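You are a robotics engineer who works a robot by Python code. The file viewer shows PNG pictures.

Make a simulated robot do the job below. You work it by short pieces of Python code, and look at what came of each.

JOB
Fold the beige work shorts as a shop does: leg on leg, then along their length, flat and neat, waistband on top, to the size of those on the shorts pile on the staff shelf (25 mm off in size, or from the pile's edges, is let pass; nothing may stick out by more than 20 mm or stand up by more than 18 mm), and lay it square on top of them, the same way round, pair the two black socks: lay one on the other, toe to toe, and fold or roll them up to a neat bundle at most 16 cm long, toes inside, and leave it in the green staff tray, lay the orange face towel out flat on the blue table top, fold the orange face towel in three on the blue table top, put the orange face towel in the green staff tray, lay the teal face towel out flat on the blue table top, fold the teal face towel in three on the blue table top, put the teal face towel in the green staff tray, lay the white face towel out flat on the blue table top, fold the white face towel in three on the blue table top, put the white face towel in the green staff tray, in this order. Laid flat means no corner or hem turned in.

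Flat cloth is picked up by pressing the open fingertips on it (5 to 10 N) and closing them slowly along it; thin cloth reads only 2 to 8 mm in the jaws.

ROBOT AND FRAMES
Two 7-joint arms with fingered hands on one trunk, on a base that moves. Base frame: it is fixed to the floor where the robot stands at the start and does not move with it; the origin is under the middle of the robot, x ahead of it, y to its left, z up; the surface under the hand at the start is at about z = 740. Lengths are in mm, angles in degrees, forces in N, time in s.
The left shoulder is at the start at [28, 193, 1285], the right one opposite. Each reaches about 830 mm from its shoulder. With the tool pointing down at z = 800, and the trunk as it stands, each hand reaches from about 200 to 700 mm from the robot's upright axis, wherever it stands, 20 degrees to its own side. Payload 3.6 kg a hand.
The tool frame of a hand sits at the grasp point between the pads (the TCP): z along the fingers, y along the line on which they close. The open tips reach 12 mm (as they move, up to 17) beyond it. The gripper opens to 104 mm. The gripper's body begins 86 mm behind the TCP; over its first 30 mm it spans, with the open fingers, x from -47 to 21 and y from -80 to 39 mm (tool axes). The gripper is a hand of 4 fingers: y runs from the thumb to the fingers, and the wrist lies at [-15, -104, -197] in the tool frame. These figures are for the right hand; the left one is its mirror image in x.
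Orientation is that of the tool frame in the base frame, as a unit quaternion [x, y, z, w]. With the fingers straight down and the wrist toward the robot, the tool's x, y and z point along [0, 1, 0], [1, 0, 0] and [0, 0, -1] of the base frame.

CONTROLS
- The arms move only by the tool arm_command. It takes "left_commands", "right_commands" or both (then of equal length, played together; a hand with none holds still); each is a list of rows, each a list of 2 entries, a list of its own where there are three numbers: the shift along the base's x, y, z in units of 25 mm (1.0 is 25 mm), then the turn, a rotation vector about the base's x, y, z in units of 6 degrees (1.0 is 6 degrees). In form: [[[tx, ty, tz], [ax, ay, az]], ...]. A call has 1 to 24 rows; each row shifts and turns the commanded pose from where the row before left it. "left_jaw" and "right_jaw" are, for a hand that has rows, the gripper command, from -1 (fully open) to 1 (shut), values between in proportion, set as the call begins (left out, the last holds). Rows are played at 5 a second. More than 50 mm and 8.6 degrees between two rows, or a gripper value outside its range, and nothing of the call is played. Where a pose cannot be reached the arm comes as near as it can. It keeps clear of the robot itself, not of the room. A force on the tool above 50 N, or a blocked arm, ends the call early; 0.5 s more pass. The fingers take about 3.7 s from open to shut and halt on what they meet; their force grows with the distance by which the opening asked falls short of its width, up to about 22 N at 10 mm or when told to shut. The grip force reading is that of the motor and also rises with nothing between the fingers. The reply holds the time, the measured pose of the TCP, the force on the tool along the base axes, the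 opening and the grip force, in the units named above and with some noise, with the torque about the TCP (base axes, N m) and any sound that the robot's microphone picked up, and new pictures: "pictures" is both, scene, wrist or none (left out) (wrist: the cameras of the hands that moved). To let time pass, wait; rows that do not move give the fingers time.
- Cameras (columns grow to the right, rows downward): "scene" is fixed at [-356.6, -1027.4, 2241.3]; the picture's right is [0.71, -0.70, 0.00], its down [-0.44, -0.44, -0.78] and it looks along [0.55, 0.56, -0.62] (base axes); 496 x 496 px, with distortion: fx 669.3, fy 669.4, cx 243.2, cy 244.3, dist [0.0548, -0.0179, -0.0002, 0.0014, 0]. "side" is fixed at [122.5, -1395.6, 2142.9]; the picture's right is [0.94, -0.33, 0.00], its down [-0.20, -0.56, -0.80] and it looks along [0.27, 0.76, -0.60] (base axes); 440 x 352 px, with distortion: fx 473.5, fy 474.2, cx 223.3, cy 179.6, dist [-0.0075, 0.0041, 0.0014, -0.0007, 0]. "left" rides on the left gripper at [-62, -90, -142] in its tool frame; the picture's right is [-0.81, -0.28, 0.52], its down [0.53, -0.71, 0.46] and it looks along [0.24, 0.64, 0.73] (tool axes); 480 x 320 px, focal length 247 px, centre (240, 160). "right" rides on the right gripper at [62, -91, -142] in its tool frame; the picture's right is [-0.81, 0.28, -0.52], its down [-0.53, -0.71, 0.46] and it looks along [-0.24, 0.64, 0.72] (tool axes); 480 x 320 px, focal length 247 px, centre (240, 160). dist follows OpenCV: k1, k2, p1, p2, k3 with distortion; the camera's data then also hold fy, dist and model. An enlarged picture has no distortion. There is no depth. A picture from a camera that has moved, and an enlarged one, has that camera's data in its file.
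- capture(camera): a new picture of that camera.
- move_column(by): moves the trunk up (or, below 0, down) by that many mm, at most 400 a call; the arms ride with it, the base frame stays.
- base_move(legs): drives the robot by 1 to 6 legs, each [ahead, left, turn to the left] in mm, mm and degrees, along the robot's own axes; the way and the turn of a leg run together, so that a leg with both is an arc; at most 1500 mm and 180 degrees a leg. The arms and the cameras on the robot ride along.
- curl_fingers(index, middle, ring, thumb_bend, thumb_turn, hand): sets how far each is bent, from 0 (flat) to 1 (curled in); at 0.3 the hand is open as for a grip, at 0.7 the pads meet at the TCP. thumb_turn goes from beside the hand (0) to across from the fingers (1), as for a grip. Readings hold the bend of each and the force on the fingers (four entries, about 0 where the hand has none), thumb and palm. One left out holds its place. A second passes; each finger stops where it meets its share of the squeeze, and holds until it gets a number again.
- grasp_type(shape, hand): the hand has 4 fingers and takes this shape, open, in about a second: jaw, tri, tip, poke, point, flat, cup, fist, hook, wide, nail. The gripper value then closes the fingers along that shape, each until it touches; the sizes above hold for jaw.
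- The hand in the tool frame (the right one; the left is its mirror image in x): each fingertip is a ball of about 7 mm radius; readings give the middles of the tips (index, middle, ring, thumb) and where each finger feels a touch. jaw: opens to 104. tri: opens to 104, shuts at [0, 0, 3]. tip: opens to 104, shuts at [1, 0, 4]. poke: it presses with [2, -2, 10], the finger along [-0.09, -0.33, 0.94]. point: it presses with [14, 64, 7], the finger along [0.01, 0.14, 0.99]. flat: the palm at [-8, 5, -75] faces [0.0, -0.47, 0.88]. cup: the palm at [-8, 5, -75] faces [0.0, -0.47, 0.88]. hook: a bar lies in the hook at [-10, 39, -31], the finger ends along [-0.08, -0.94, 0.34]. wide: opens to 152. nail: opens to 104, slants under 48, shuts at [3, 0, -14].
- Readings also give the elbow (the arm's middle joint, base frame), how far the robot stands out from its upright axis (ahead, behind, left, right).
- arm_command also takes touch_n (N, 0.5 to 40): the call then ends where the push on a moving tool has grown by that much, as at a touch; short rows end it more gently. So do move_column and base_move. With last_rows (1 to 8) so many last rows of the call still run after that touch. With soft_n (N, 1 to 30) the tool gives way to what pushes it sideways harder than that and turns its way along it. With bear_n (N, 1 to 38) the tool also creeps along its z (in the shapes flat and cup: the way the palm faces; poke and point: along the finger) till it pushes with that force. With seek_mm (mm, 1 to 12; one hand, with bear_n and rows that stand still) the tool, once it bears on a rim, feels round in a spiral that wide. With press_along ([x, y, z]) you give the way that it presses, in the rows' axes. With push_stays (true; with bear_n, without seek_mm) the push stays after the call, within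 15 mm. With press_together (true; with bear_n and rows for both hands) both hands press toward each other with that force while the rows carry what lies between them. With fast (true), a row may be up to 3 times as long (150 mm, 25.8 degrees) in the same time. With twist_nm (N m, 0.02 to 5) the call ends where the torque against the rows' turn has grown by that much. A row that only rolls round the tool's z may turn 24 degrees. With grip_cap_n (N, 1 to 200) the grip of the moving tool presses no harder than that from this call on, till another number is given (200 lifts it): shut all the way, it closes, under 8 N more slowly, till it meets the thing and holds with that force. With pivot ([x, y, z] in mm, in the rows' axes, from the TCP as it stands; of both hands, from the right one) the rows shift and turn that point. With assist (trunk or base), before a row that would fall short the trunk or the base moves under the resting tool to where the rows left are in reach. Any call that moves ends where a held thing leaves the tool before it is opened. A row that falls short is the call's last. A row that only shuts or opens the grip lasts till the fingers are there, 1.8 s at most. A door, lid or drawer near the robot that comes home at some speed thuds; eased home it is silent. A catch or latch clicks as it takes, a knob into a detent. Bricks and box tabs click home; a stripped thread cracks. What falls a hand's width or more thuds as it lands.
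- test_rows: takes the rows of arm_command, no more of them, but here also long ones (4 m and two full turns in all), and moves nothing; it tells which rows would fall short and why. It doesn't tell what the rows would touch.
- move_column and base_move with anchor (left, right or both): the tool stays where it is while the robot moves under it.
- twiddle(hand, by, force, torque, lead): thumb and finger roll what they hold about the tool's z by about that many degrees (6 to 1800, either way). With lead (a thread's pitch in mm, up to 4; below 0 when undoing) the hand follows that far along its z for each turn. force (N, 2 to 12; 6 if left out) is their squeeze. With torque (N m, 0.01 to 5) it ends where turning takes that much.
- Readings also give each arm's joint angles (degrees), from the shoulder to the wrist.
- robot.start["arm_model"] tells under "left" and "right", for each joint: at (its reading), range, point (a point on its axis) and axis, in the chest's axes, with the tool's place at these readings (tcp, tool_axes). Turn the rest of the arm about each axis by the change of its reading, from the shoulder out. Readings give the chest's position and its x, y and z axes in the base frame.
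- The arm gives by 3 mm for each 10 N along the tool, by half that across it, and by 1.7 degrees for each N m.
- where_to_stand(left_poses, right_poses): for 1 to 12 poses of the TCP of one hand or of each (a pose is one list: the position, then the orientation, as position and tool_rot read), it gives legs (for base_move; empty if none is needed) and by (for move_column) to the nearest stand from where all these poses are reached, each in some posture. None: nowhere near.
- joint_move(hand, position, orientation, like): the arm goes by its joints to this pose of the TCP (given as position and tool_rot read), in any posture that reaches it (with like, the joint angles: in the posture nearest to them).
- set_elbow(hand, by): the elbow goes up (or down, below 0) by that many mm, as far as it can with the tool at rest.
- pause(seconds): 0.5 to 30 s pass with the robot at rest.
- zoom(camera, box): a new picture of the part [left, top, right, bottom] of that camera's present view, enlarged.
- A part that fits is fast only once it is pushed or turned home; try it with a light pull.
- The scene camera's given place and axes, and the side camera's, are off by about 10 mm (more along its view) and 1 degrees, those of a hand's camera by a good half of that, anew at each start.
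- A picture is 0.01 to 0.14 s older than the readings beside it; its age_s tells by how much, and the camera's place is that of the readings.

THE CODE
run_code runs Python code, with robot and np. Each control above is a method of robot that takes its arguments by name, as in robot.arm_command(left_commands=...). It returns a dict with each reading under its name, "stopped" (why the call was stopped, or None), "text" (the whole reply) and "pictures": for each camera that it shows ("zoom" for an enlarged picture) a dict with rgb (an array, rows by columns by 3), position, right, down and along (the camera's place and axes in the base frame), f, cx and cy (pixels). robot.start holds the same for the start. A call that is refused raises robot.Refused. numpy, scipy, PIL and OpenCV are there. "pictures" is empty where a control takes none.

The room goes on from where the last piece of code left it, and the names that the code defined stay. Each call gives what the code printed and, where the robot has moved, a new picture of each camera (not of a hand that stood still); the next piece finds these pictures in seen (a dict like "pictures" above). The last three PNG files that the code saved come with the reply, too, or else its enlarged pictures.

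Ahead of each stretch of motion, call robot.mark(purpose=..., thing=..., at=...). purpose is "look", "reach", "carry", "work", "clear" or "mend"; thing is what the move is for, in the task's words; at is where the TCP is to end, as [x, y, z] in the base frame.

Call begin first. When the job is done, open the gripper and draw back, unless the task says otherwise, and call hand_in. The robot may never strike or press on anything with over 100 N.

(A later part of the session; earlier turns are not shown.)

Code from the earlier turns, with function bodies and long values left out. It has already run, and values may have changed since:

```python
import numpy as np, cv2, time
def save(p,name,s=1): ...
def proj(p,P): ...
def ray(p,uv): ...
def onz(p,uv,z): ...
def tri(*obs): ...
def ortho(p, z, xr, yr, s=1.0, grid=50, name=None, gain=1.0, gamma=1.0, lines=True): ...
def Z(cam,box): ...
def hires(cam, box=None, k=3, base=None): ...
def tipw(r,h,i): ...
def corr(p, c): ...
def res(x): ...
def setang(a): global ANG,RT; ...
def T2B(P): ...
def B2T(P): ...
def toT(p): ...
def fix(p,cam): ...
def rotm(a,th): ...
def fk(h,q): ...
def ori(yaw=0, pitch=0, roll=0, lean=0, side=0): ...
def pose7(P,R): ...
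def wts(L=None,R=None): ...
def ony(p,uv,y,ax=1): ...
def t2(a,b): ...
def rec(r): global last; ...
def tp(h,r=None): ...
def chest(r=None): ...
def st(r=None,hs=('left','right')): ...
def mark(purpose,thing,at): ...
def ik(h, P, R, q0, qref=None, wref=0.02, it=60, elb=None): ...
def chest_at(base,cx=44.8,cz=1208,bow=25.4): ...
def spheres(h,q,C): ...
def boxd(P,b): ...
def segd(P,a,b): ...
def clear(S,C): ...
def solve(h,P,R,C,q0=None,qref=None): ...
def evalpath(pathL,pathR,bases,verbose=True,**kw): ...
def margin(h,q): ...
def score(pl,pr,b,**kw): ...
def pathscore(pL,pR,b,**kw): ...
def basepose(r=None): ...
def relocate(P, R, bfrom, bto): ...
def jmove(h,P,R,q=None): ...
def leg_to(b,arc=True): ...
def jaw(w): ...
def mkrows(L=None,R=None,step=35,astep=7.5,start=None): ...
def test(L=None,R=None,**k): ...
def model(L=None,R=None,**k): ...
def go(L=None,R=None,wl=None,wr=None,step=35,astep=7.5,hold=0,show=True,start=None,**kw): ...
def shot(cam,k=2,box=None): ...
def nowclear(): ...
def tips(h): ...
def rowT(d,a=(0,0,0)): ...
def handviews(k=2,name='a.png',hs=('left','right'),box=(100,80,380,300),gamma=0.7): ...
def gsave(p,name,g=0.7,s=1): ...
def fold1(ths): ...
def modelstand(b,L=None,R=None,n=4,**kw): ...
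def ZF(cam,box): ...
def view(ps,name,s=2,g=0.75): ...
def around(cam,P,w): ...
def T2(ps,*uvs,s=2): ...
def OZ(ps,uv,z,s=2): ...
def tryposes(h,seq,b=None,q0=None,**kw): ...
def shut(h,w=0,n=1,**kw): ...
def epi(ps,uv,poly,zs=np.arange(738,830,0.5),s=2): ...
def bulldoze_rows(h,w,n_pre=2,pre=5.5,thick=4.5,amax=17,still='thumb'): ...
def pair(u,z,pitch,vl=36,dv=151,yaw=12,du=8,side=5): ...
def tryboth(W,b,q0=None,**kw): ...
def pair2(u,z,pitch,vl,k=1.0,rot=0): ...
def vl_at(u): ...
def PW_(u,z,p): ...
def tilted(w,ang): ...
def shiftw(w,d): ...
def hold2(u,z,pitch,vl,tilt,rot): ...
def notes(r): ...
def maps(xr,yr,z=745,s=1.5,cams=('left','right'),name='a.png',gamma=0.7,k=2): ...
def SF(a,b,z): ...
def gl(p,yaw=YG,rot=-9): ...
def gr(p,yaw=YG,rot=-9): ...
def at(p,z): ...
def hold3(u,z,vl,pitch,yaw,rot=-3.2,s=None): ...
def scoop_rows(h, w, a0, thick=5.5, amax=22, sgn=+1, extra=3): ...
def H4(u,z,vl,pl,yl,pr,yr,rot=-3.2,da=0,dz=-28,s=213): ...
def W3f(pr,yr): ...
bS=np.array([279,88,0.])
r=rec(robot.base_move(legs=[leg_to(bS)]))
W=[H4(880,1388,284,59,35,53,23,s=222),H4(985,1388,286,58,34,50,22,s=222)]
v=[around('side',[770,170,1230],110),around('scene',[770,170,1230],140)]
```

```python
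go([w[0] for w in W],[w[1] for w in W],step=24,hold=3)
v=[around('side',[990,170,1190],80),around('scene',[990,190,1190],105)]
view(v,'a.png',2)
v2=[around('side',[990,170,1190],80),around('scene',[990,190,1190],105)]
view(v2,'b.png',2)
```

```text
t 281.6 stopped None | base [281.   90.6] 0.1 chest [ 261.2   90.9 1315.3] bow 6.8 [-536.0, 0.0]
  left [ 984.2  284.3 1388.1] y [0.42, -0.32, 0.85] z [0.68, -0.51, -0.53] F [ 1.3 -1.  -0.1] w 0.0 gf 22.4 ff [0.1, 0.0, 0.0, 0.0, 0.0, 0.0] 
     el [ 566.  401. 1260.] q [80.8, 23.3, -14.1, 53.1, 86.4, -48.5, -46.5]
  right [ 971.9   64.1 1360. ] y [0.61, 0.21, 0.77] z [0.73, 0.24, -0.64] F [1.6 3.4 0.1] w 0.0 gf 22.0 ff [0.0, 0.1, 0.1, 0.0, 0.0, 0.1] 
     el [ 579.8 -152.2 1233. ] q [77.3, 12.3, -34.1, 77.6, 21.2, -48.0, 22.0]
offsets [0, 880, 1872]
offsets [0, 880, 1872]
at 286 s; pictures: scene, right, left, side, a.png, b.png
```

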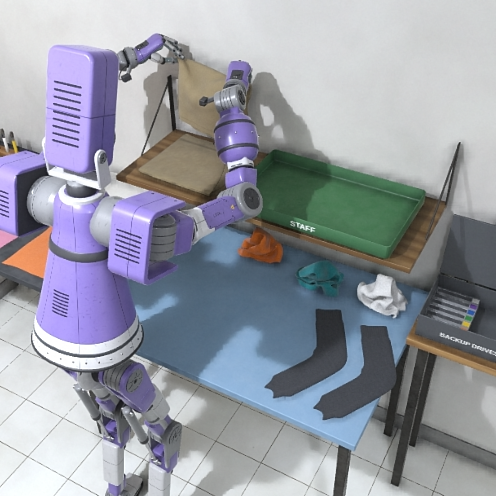

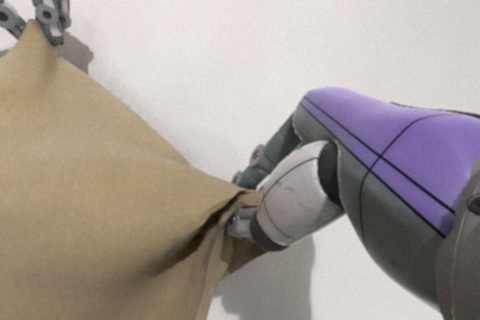

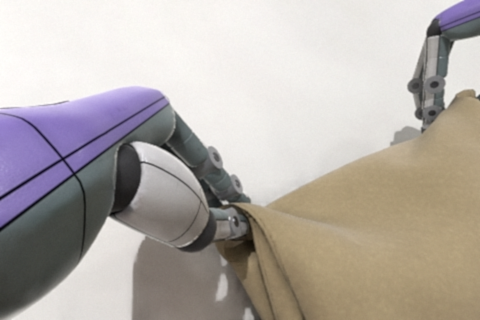

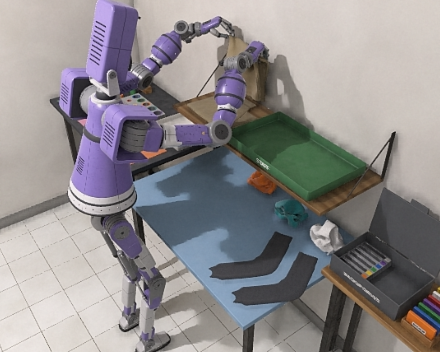

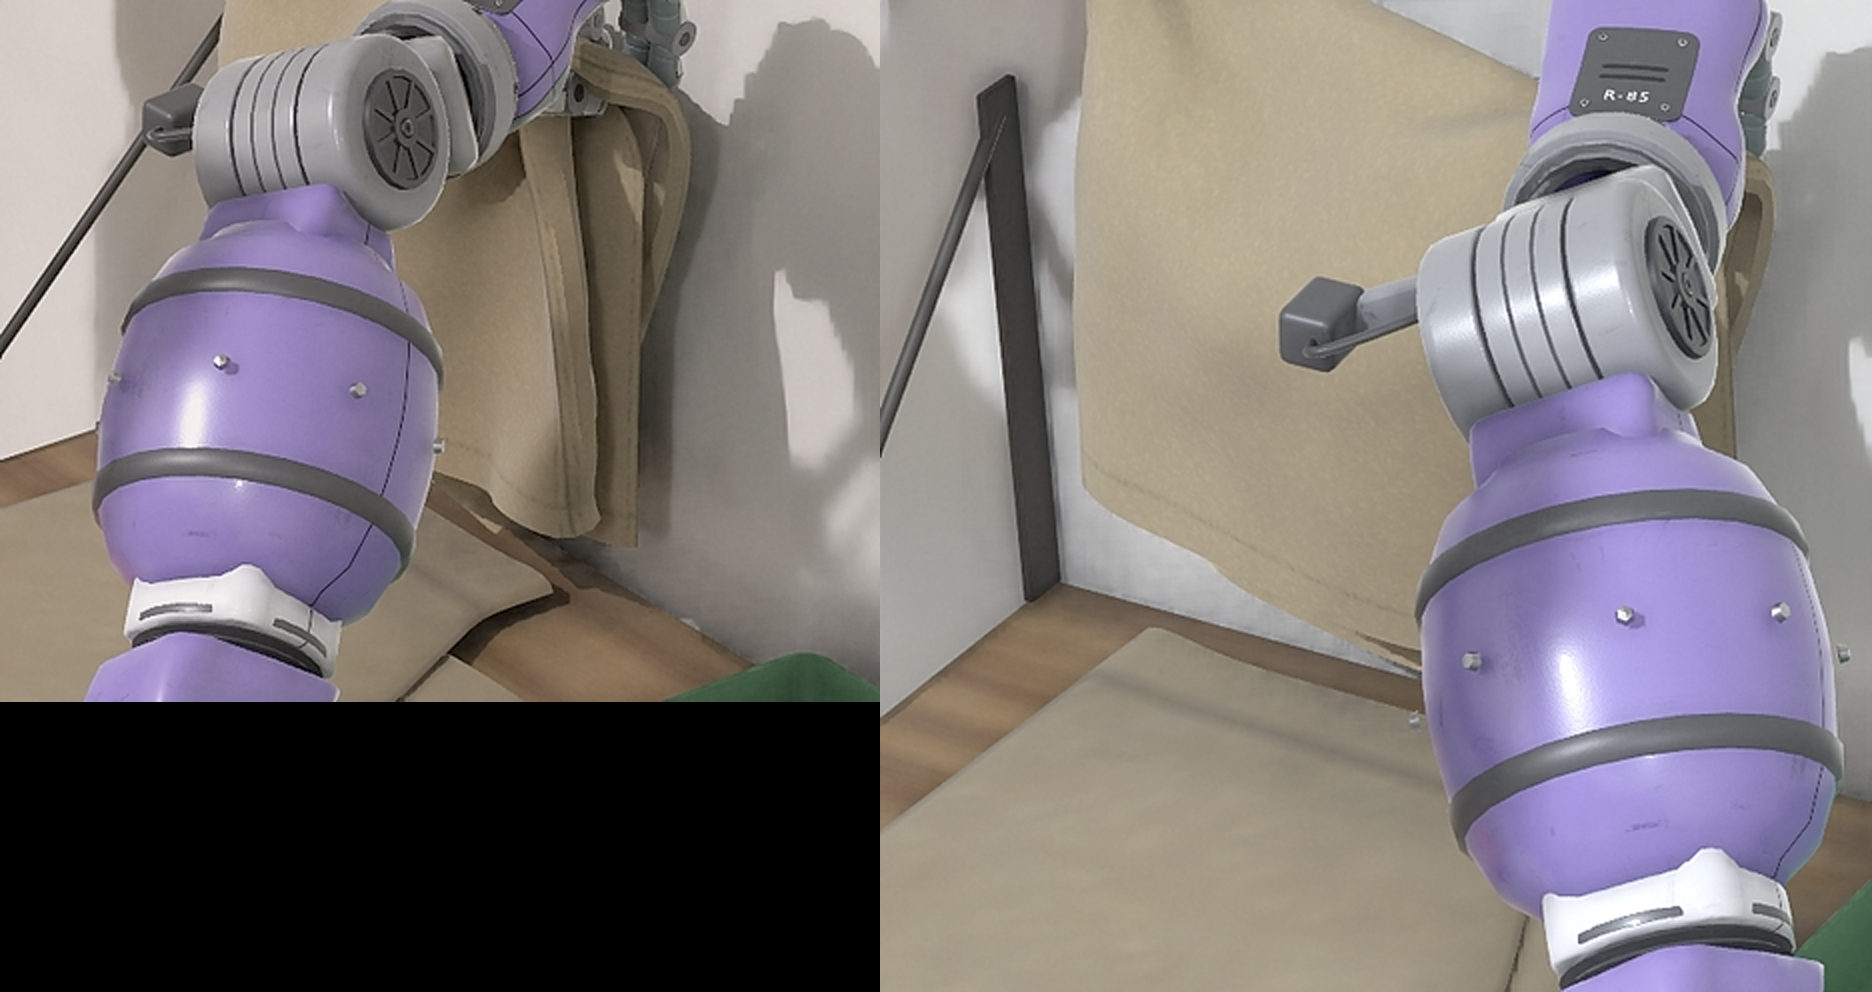

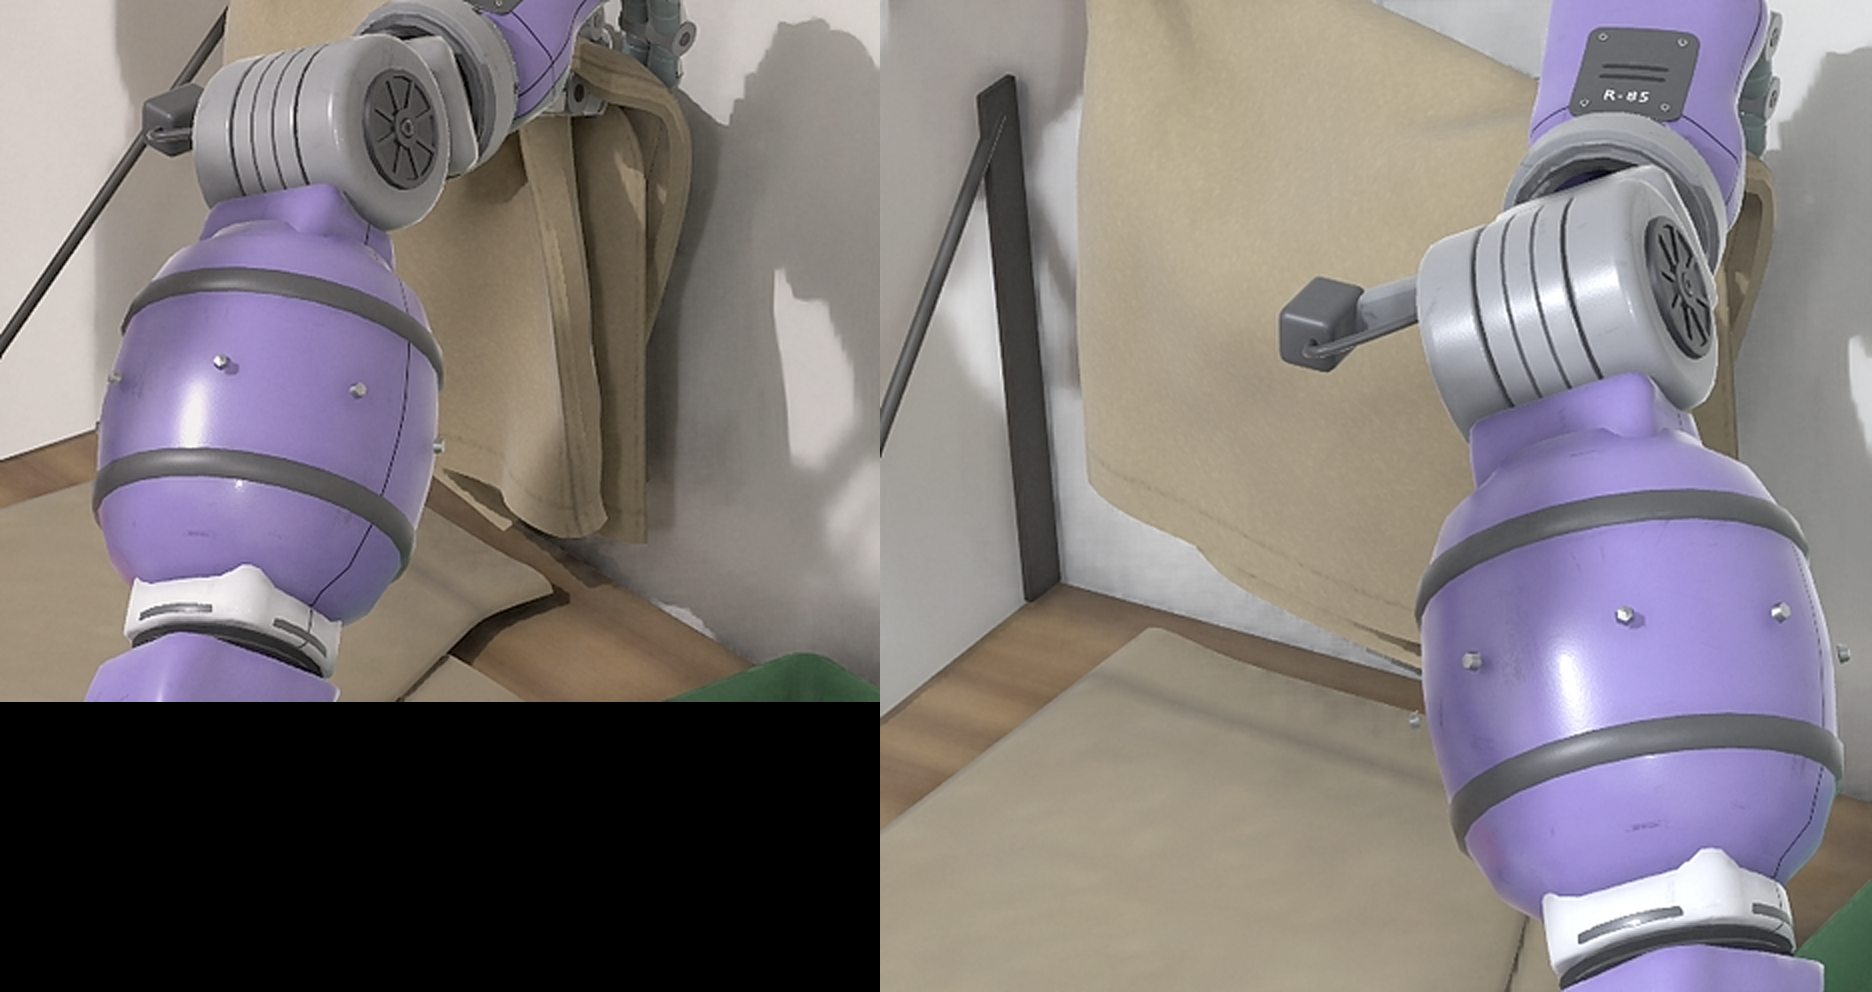

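```python
def rayof(ps,uv,s=2):
    off=np.cumsum([0]+[p['rgb'].shape[1]*s for p in ps]); i=int(np.searchsorted(off,uv[0],side='right')-1)
    return ps[i]['position'],ray(ps[i],((uv[0]-off[i]+0.5)/s-0.5,(uv[1]+0.5)/s-0.5))
def onu(ps,uv,u,s=2,ax=0):
    o,d=rayof(ps,uv,s); return o+d*(u-o[ax])/d[ax]
for nm,uv in (('hem L',(1088,485)),('second L',(1200,548)),('second mid',(1330,637)),('second R',(1415,675)),('side upper hem',(590,535)),('side lower hem',(645,543)),('side second',(445,478)),('side second2',(510,528))):
    print(nm,[np.round(onu(v2,uv,u)).tolist() for u in (950,975,1000,1020)])
v3=[around('side',[1000,130,1150],45),around('scene',[1000,230,1150],60)]
view(v3,'a.png',2,0.6)
```

```text
hem L [[950.0, 283.0, 1193.0], [975.0, 301.0, 1176.0], [1000.0, 319.0, 1160.0], [1020.0, 334.0, 1147.0]]
second L [[950.0, 238.0, 1180.0], [975.0, 256.0, 1163.0], [1000.0, 273.0, 1146.0], [1020.0, 287.0, 1133.0]]
second mid [[950.0, 187.0, 1158.0], [975.0, 204.0, 1141.0], [1000.0, 220.0, 1124.0], [1020.0, 233.0, 1110.0]]
second R [[950.0, 153.0, 1152.0], [975.0, 169.0, 1135.0], [1000.0, 185.0, 1118.0], [1020.0, 198.0, 1104.0]]
side upper hem [[950.0, 30.0, 1176.0], [975.0, 58.0, 1156.0], [1000.0, 86.0, 1137.0], [1020.0, 109.0, 1121.0]]
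side lower hem [[950.0, -3.0, 1186.0], [975.0, 24.0, 1167.0], [1000.0, 52.0, 1147.0], [1020.0, 74.0, 1132.0]]
side second [[950.0, 122.0, 1164.0], [975.0, 152.0, 1144.0], [1000.0, 182.0, 1124.0], [1020.0, 206.0, 1108.0]]
side second2 [[950.0, 79.0, 1158.0], [975.0, 108.0, 1138.0], [1000.0, 138.0, 1119.0], [1020.0, 161.0, 1103.0]]
offsets [0, 880, 1872]
at 286 s; pictures: a.png
```

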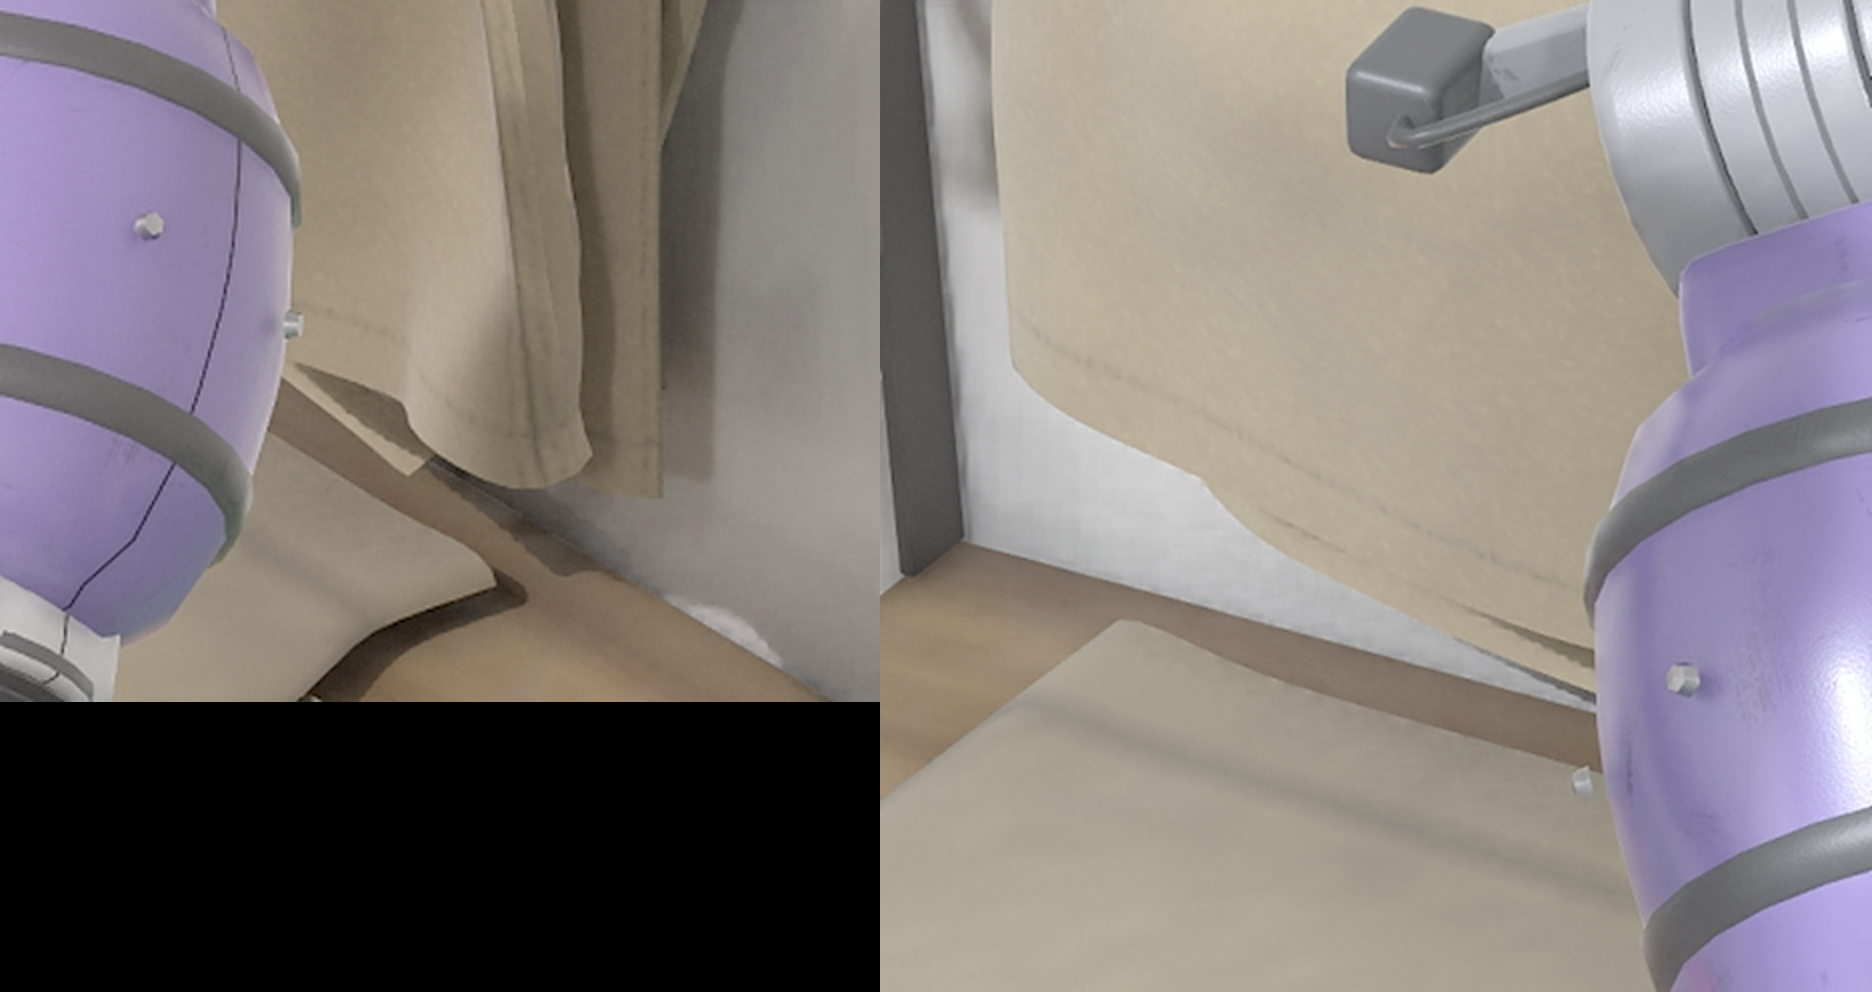

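```python
W=[H4(1008,1372,284,59,34,51,22,s=222),H4(1009,1350,284,58,34,50,22,s=222),H4(1000,1330,284.5,57,35,49,22,s=222)]
mark('carry','beige work shorts',[758,296,1118])
model([w[0] for w in W],[w[1] for w in W]); test([w[0] for w in W],[w[1] for w in W])
go([w[0] for w in W],[w[1] for w in W],step=8,hold=1)
v=[around('side',[990,140,1160],70),around('scene',[990,220,1160],90)]
view(v,'a.png',2,0.65); nowclear()
```

```text
model left env (12, 'wall', 9, 1) body 151 err 0 jm 40 q [78.0, 21.0, -12.0, 46.0, 91.0, -49.0, -58.0]
model right env (25, 'wall', 9, 1) body 143 err 0 jm 34 q [72.0, 12.0, -35.0, 74.0, 20.0, -41.0, 21.0]
test 3 every row is in reach
left fingertips at the last pose, as now bent (base frame): [[876.0, 556.0, 1331.0], [883.0, 574.0, 1331.0], [883.0, 591.0, 1331.0], [870.0, 567.0, 1321.0]]
right fingertips at the last pose, as now bent (base frame): [[928.0, 358.0, 1303.0], [940.0, 340.0, 1301.0], [944.0, 326.0, 1302.0], [920.0, 345.0, 1290.0]]
t 288.2 stopped None | base [281.   90.6] 0.1 chest [ 261.    91.  1315.3] bow 6.8 [-536.0, 0.0]
  left [ 999.9  284.3 1330.8] y [0.42, -0.34, 0.84] z [0.66, -0.51, -0.54] F [ 1.1 -1.5  0.3] w 0.0 gf 22.2 ff [0.1, 0.1, 0.0, 0.1, 0.1, 0.0] 
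     el [ 567.6  389.1 1246. ] q [78.1, 20.8, -11.3, 46.4, 89.8, -48.9, -57.9]
  right [ 987.7   62.6 1302.9] y [0.62, 0.21, 0.76] z [0.71, 0.25, -0.65] F [1.4 3.5 0.8] w 0.0 gf 21.3 ff [0.0, 0.0, 0.0, 0.0, 0.0, 0.0] 
     el [ 571.9 -150.8 1207. ] q [72.4, 12.1, -34.6, 74.3, 20.4, -41.2, 20.6]
offsets [0, 880, 1872]
  clear left (('wall', 7, 83), 158)
  clear right (('tray', 3, 82), 150)
at 289 s; pictures: scene, right, left, side, a.png
```

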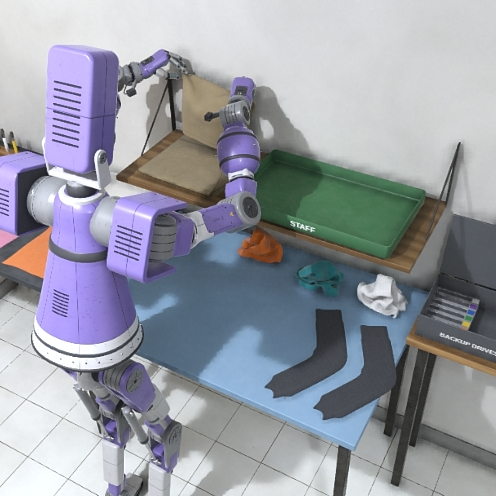

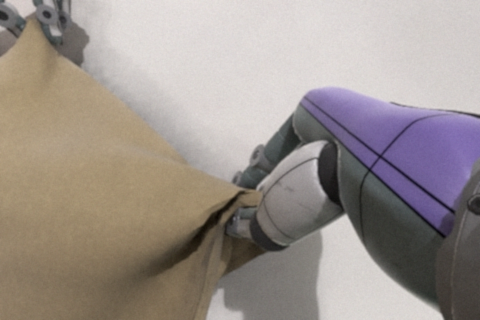

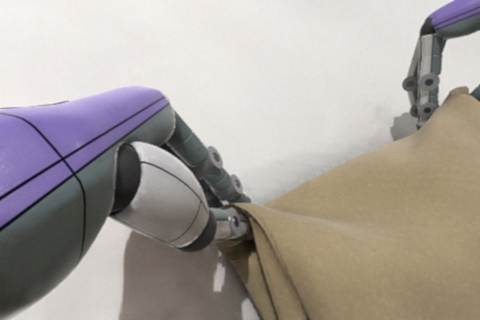

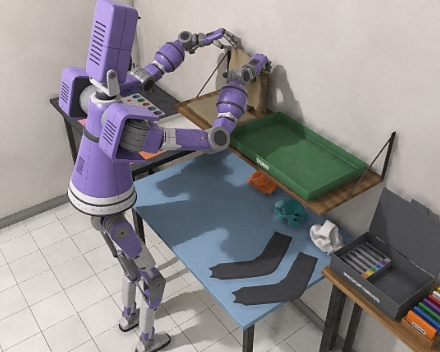

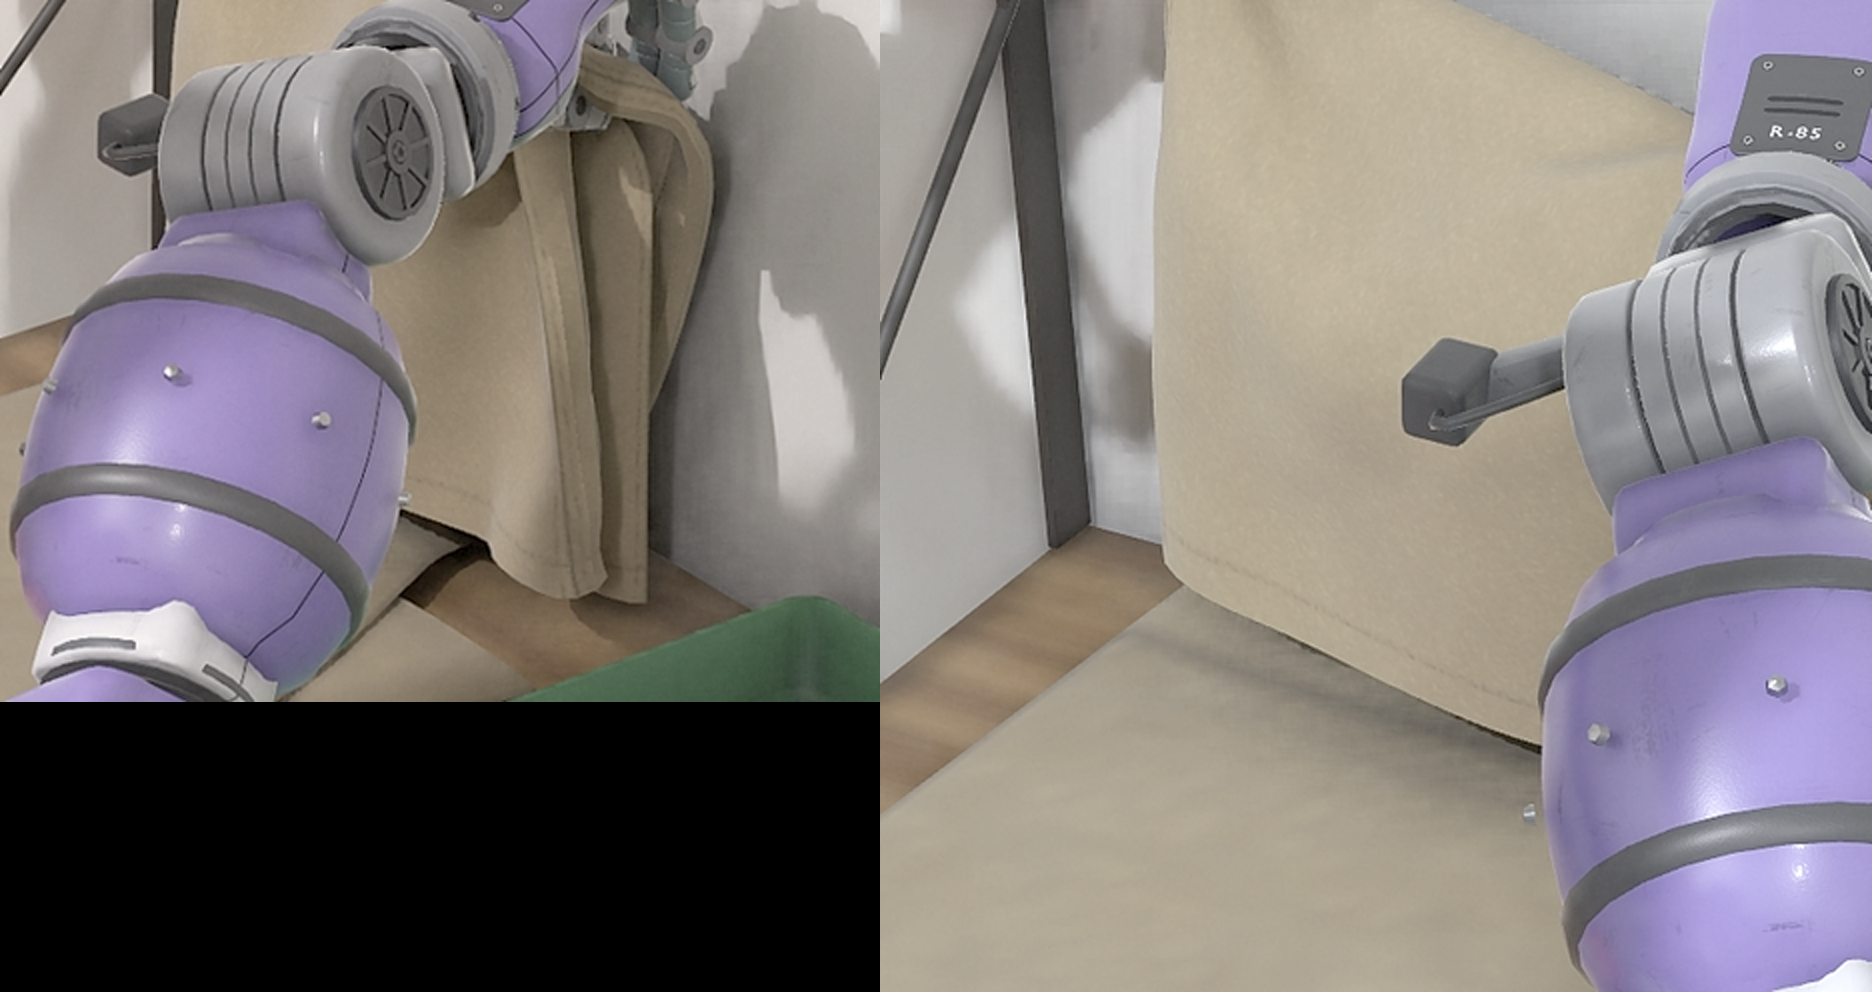

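```python
print([np.round(onu(v,uv,z,ax=2)).tolist() for uv,z in (((1538,748),1103),((1300,645),1108),((1168,565),1120),((405,512),1103),((575,597),1105),((645,603),1110))])
def vv(u): return 284+(1009-u)*0.050
W=[H4(988,1312,vv(988),56,36,48,22,s=222),H4(955,1280,vv(955),54,39,46,22,s=222),H4(895,1225,vv(895),48,44,44,22,s=222)]
model([w[0] for w in W],[w[1] for w in W])
go([w[0] for w in W],[w[1] for w in W],step=14,hold=1)
v=[around('side',[930,140,1130],80),around('scene',[930,190,1130],105)]
view(v,'a.png',2,0.65); nowclear()
view([shot('left',2),shot('right',2)],'b.png',1)
```

```text
[[968.0, 155.0, 1103.0], [980.0, 246.0, 1108.0], [985.0, 297.0, 1120.0], [970.0, 139.0, 1103.0], [976.0, 48.0, 1105.0], [987.0, 23.0, 1110.0]]
model left env (36, 'wall', 9, 0) body 166 err 0 jm 46 q [55.0, 32.0, -10.0, 75.0, 93.0, -57.0, -49.0]
model right env (40, 'tray', 4, 3) body 157 err 0 jm 36 q [51.0, 18.0, -35.0, 104.0, 9.0, -53.0, 29.0]
t 291.9 stopped None | base [281.   90.6] 0.1 chest [ 261.4   90.8 1315.2] bow 6.9 [-536.0, 0.0]
  left [ 895.3  290.2 1224.9] y [0.46, -0.49, 0.74] z [0.5, -0.55, -0.67] F [ 1.2 -1.2  0.3] w 0.0 gf 22.7 ff [0.0, 0.0, 0.0, 0.0, 0.0, 0.1] 
     el [ 498.2  442.7 1154. ] q [54.6, 31.5, -9.1, 75.5, 92.5, -57.5, -47.9]
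  right [ 883.5   67.6 1196.4] y [0.68, 0.23, 0.7] z [0.66, 0.22, -0.72] F [1.5 3.1 0.6] w 0.0 gf 22.2 ff [0.1, 0.1, 0.0, 0.1, 0.0, 0.0] 
     el [ 508.5 -183.7 1113. ] q [51.0, 18.4, -35.0, 103.5, 8.6, -52.7, 29.9]
offsets [0, 880, 1872]
  clear left (('shelf', 4, 88), 193)
  clear right (('tray', 4, 42), 171)
offsets [0, 960, 1920]
at 292 s; pictures: scene, right, left, side, a.png, b.png
```

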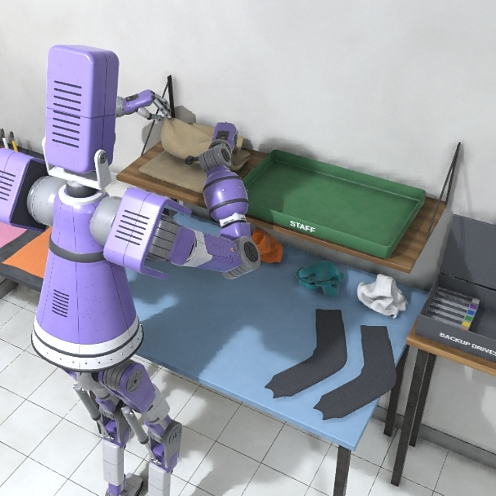

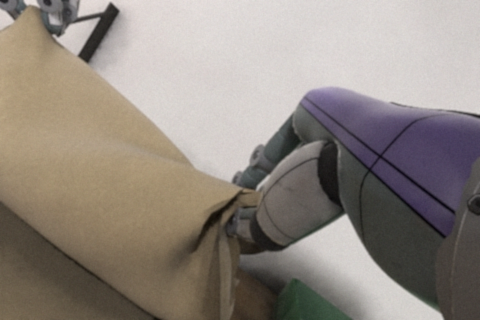

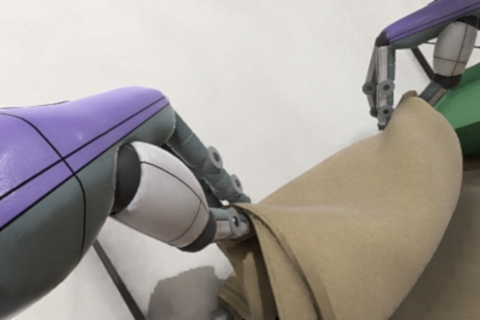

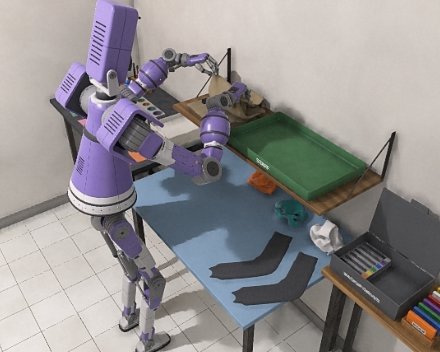

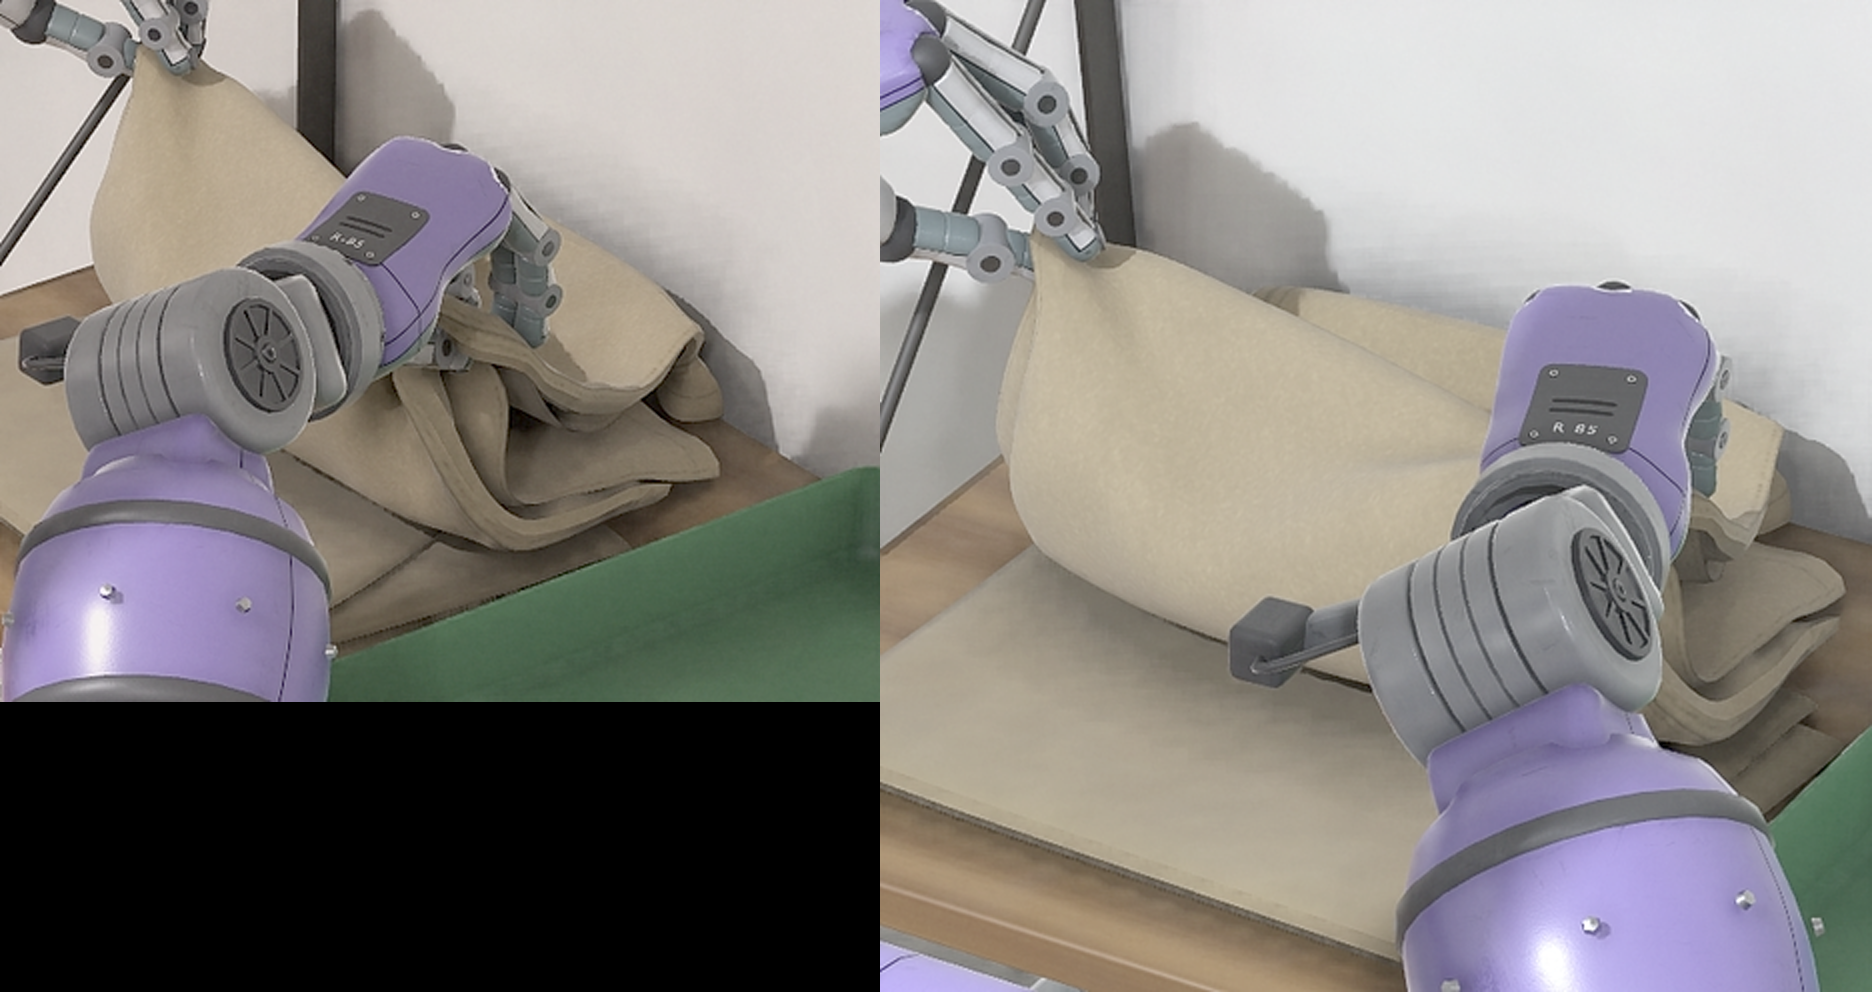

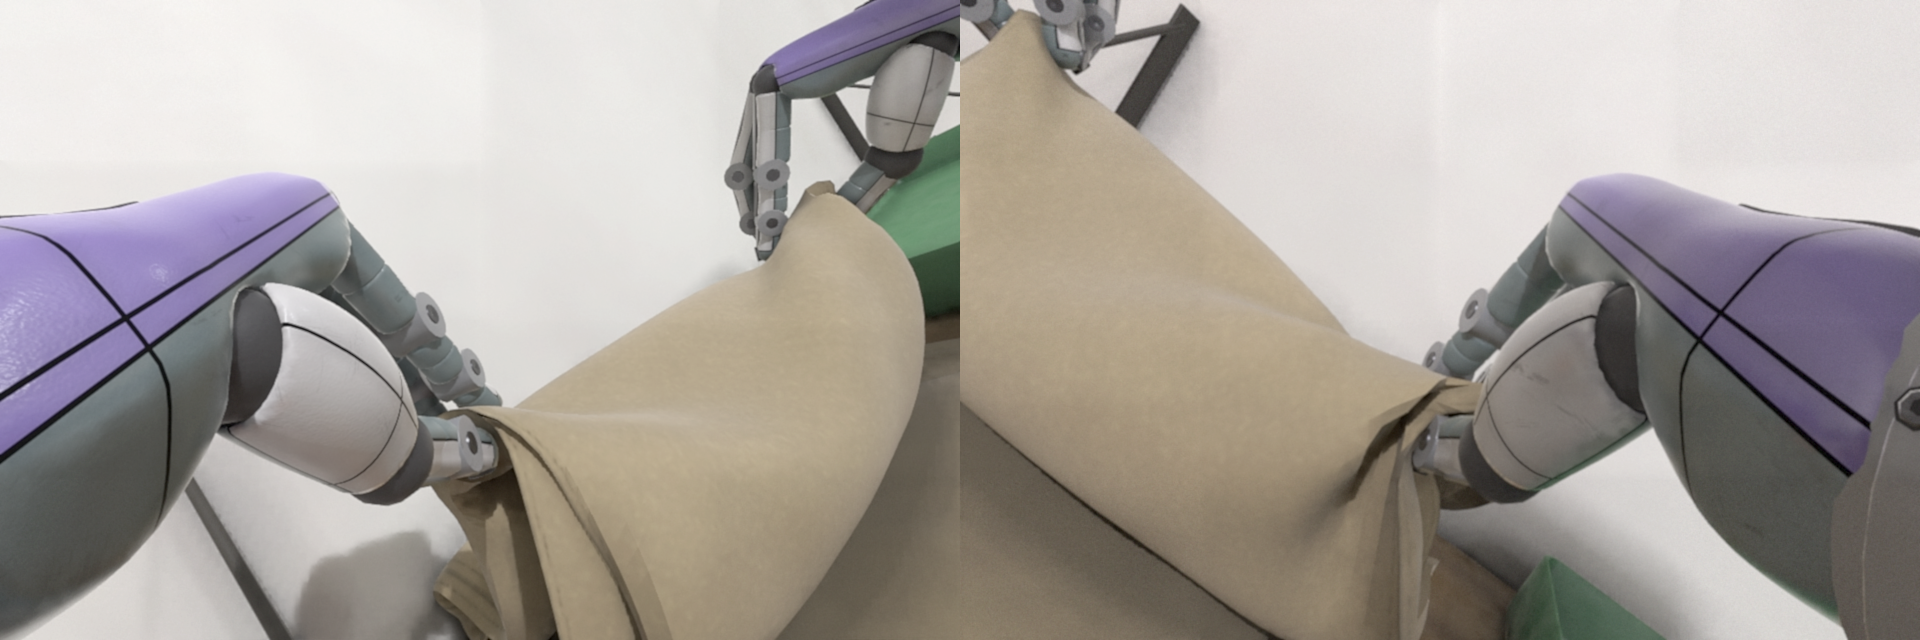

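```python
W=[H4(835,1182,vv(835),42,48,44,22,s=222,da=3,dz=-26),H4(790,1150,vv(790),38,52,45,22,s=222,da=16,dz=-18),H4(772,1134,vv(772),36,54,46,22,s=221,da=28,dz=-11)]
model([w[0] for w in W],[w[1] for w in W])
go([w[0] for w in W],[w[1] for w in W],step=14,hold=1)
v=[around('side',[890,160,1110],95),around('scene',[890,180,1110],120)]
view(v,'a.png',2,0.65); nowclear()
view([shot('left',2),shot('right',2)],'b.png',1)
```

```text
model left env (36, 'shelf', 10, 4) body 173 err 0 jm 48 q [33.0, 42.0, -5.0, 96.0, 98.0, -65.0, -47.0]
model right env (12, 'shelf', 10, 4) body 117 err 0 jm 23 q [29.0, 21.0, -36.0, 121.0, -8.0, -51.0, 36.0]
t 294.6 stopped None | base [281.1  90.6] 0.1 chest [ 261.3   90.8 1315.1] bow 6.9 [-536.0, 0.0]
  left [ 772.4  296.2 1133.3] y [0.43, -0.68, 0.59] z [0.32, -0.5, -0.81] F [ 2.7 -0.4  2.7] w 0.0 gf 22.2 ff [0.1, 0.0, 0.1, 0.0, 0.0, 0.0] 
     el [ 410.9  492.4 1119. ] q [33.6, 42.5, -5.4, 95.6, 99.1, -64.4, -48.4]
  right [ 787.8   72.7 1127.4] y [0.65, 0.23, 0.72] z [0.68, 0.23, -0.69] F [4.5 2.  9.7] w 0.0 gf 22.0 ff [0.1, 0.0, 0.0, 0.0, 0.0, 0.1] 
     el [ 418.7 -197.  1047. ] q [29.7, 20.9, -35.4, 121.6, -6.9, -51.0, 34.9]
offsets [0, 880, 1872]
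  clear left (('shelf', 7, 62), 174)
  clear right (('tray', 7, 33), 117)
offsets [0, 960, 1920]
at 312 s; pictures: scene, right, left, side, a.png, b.png
```

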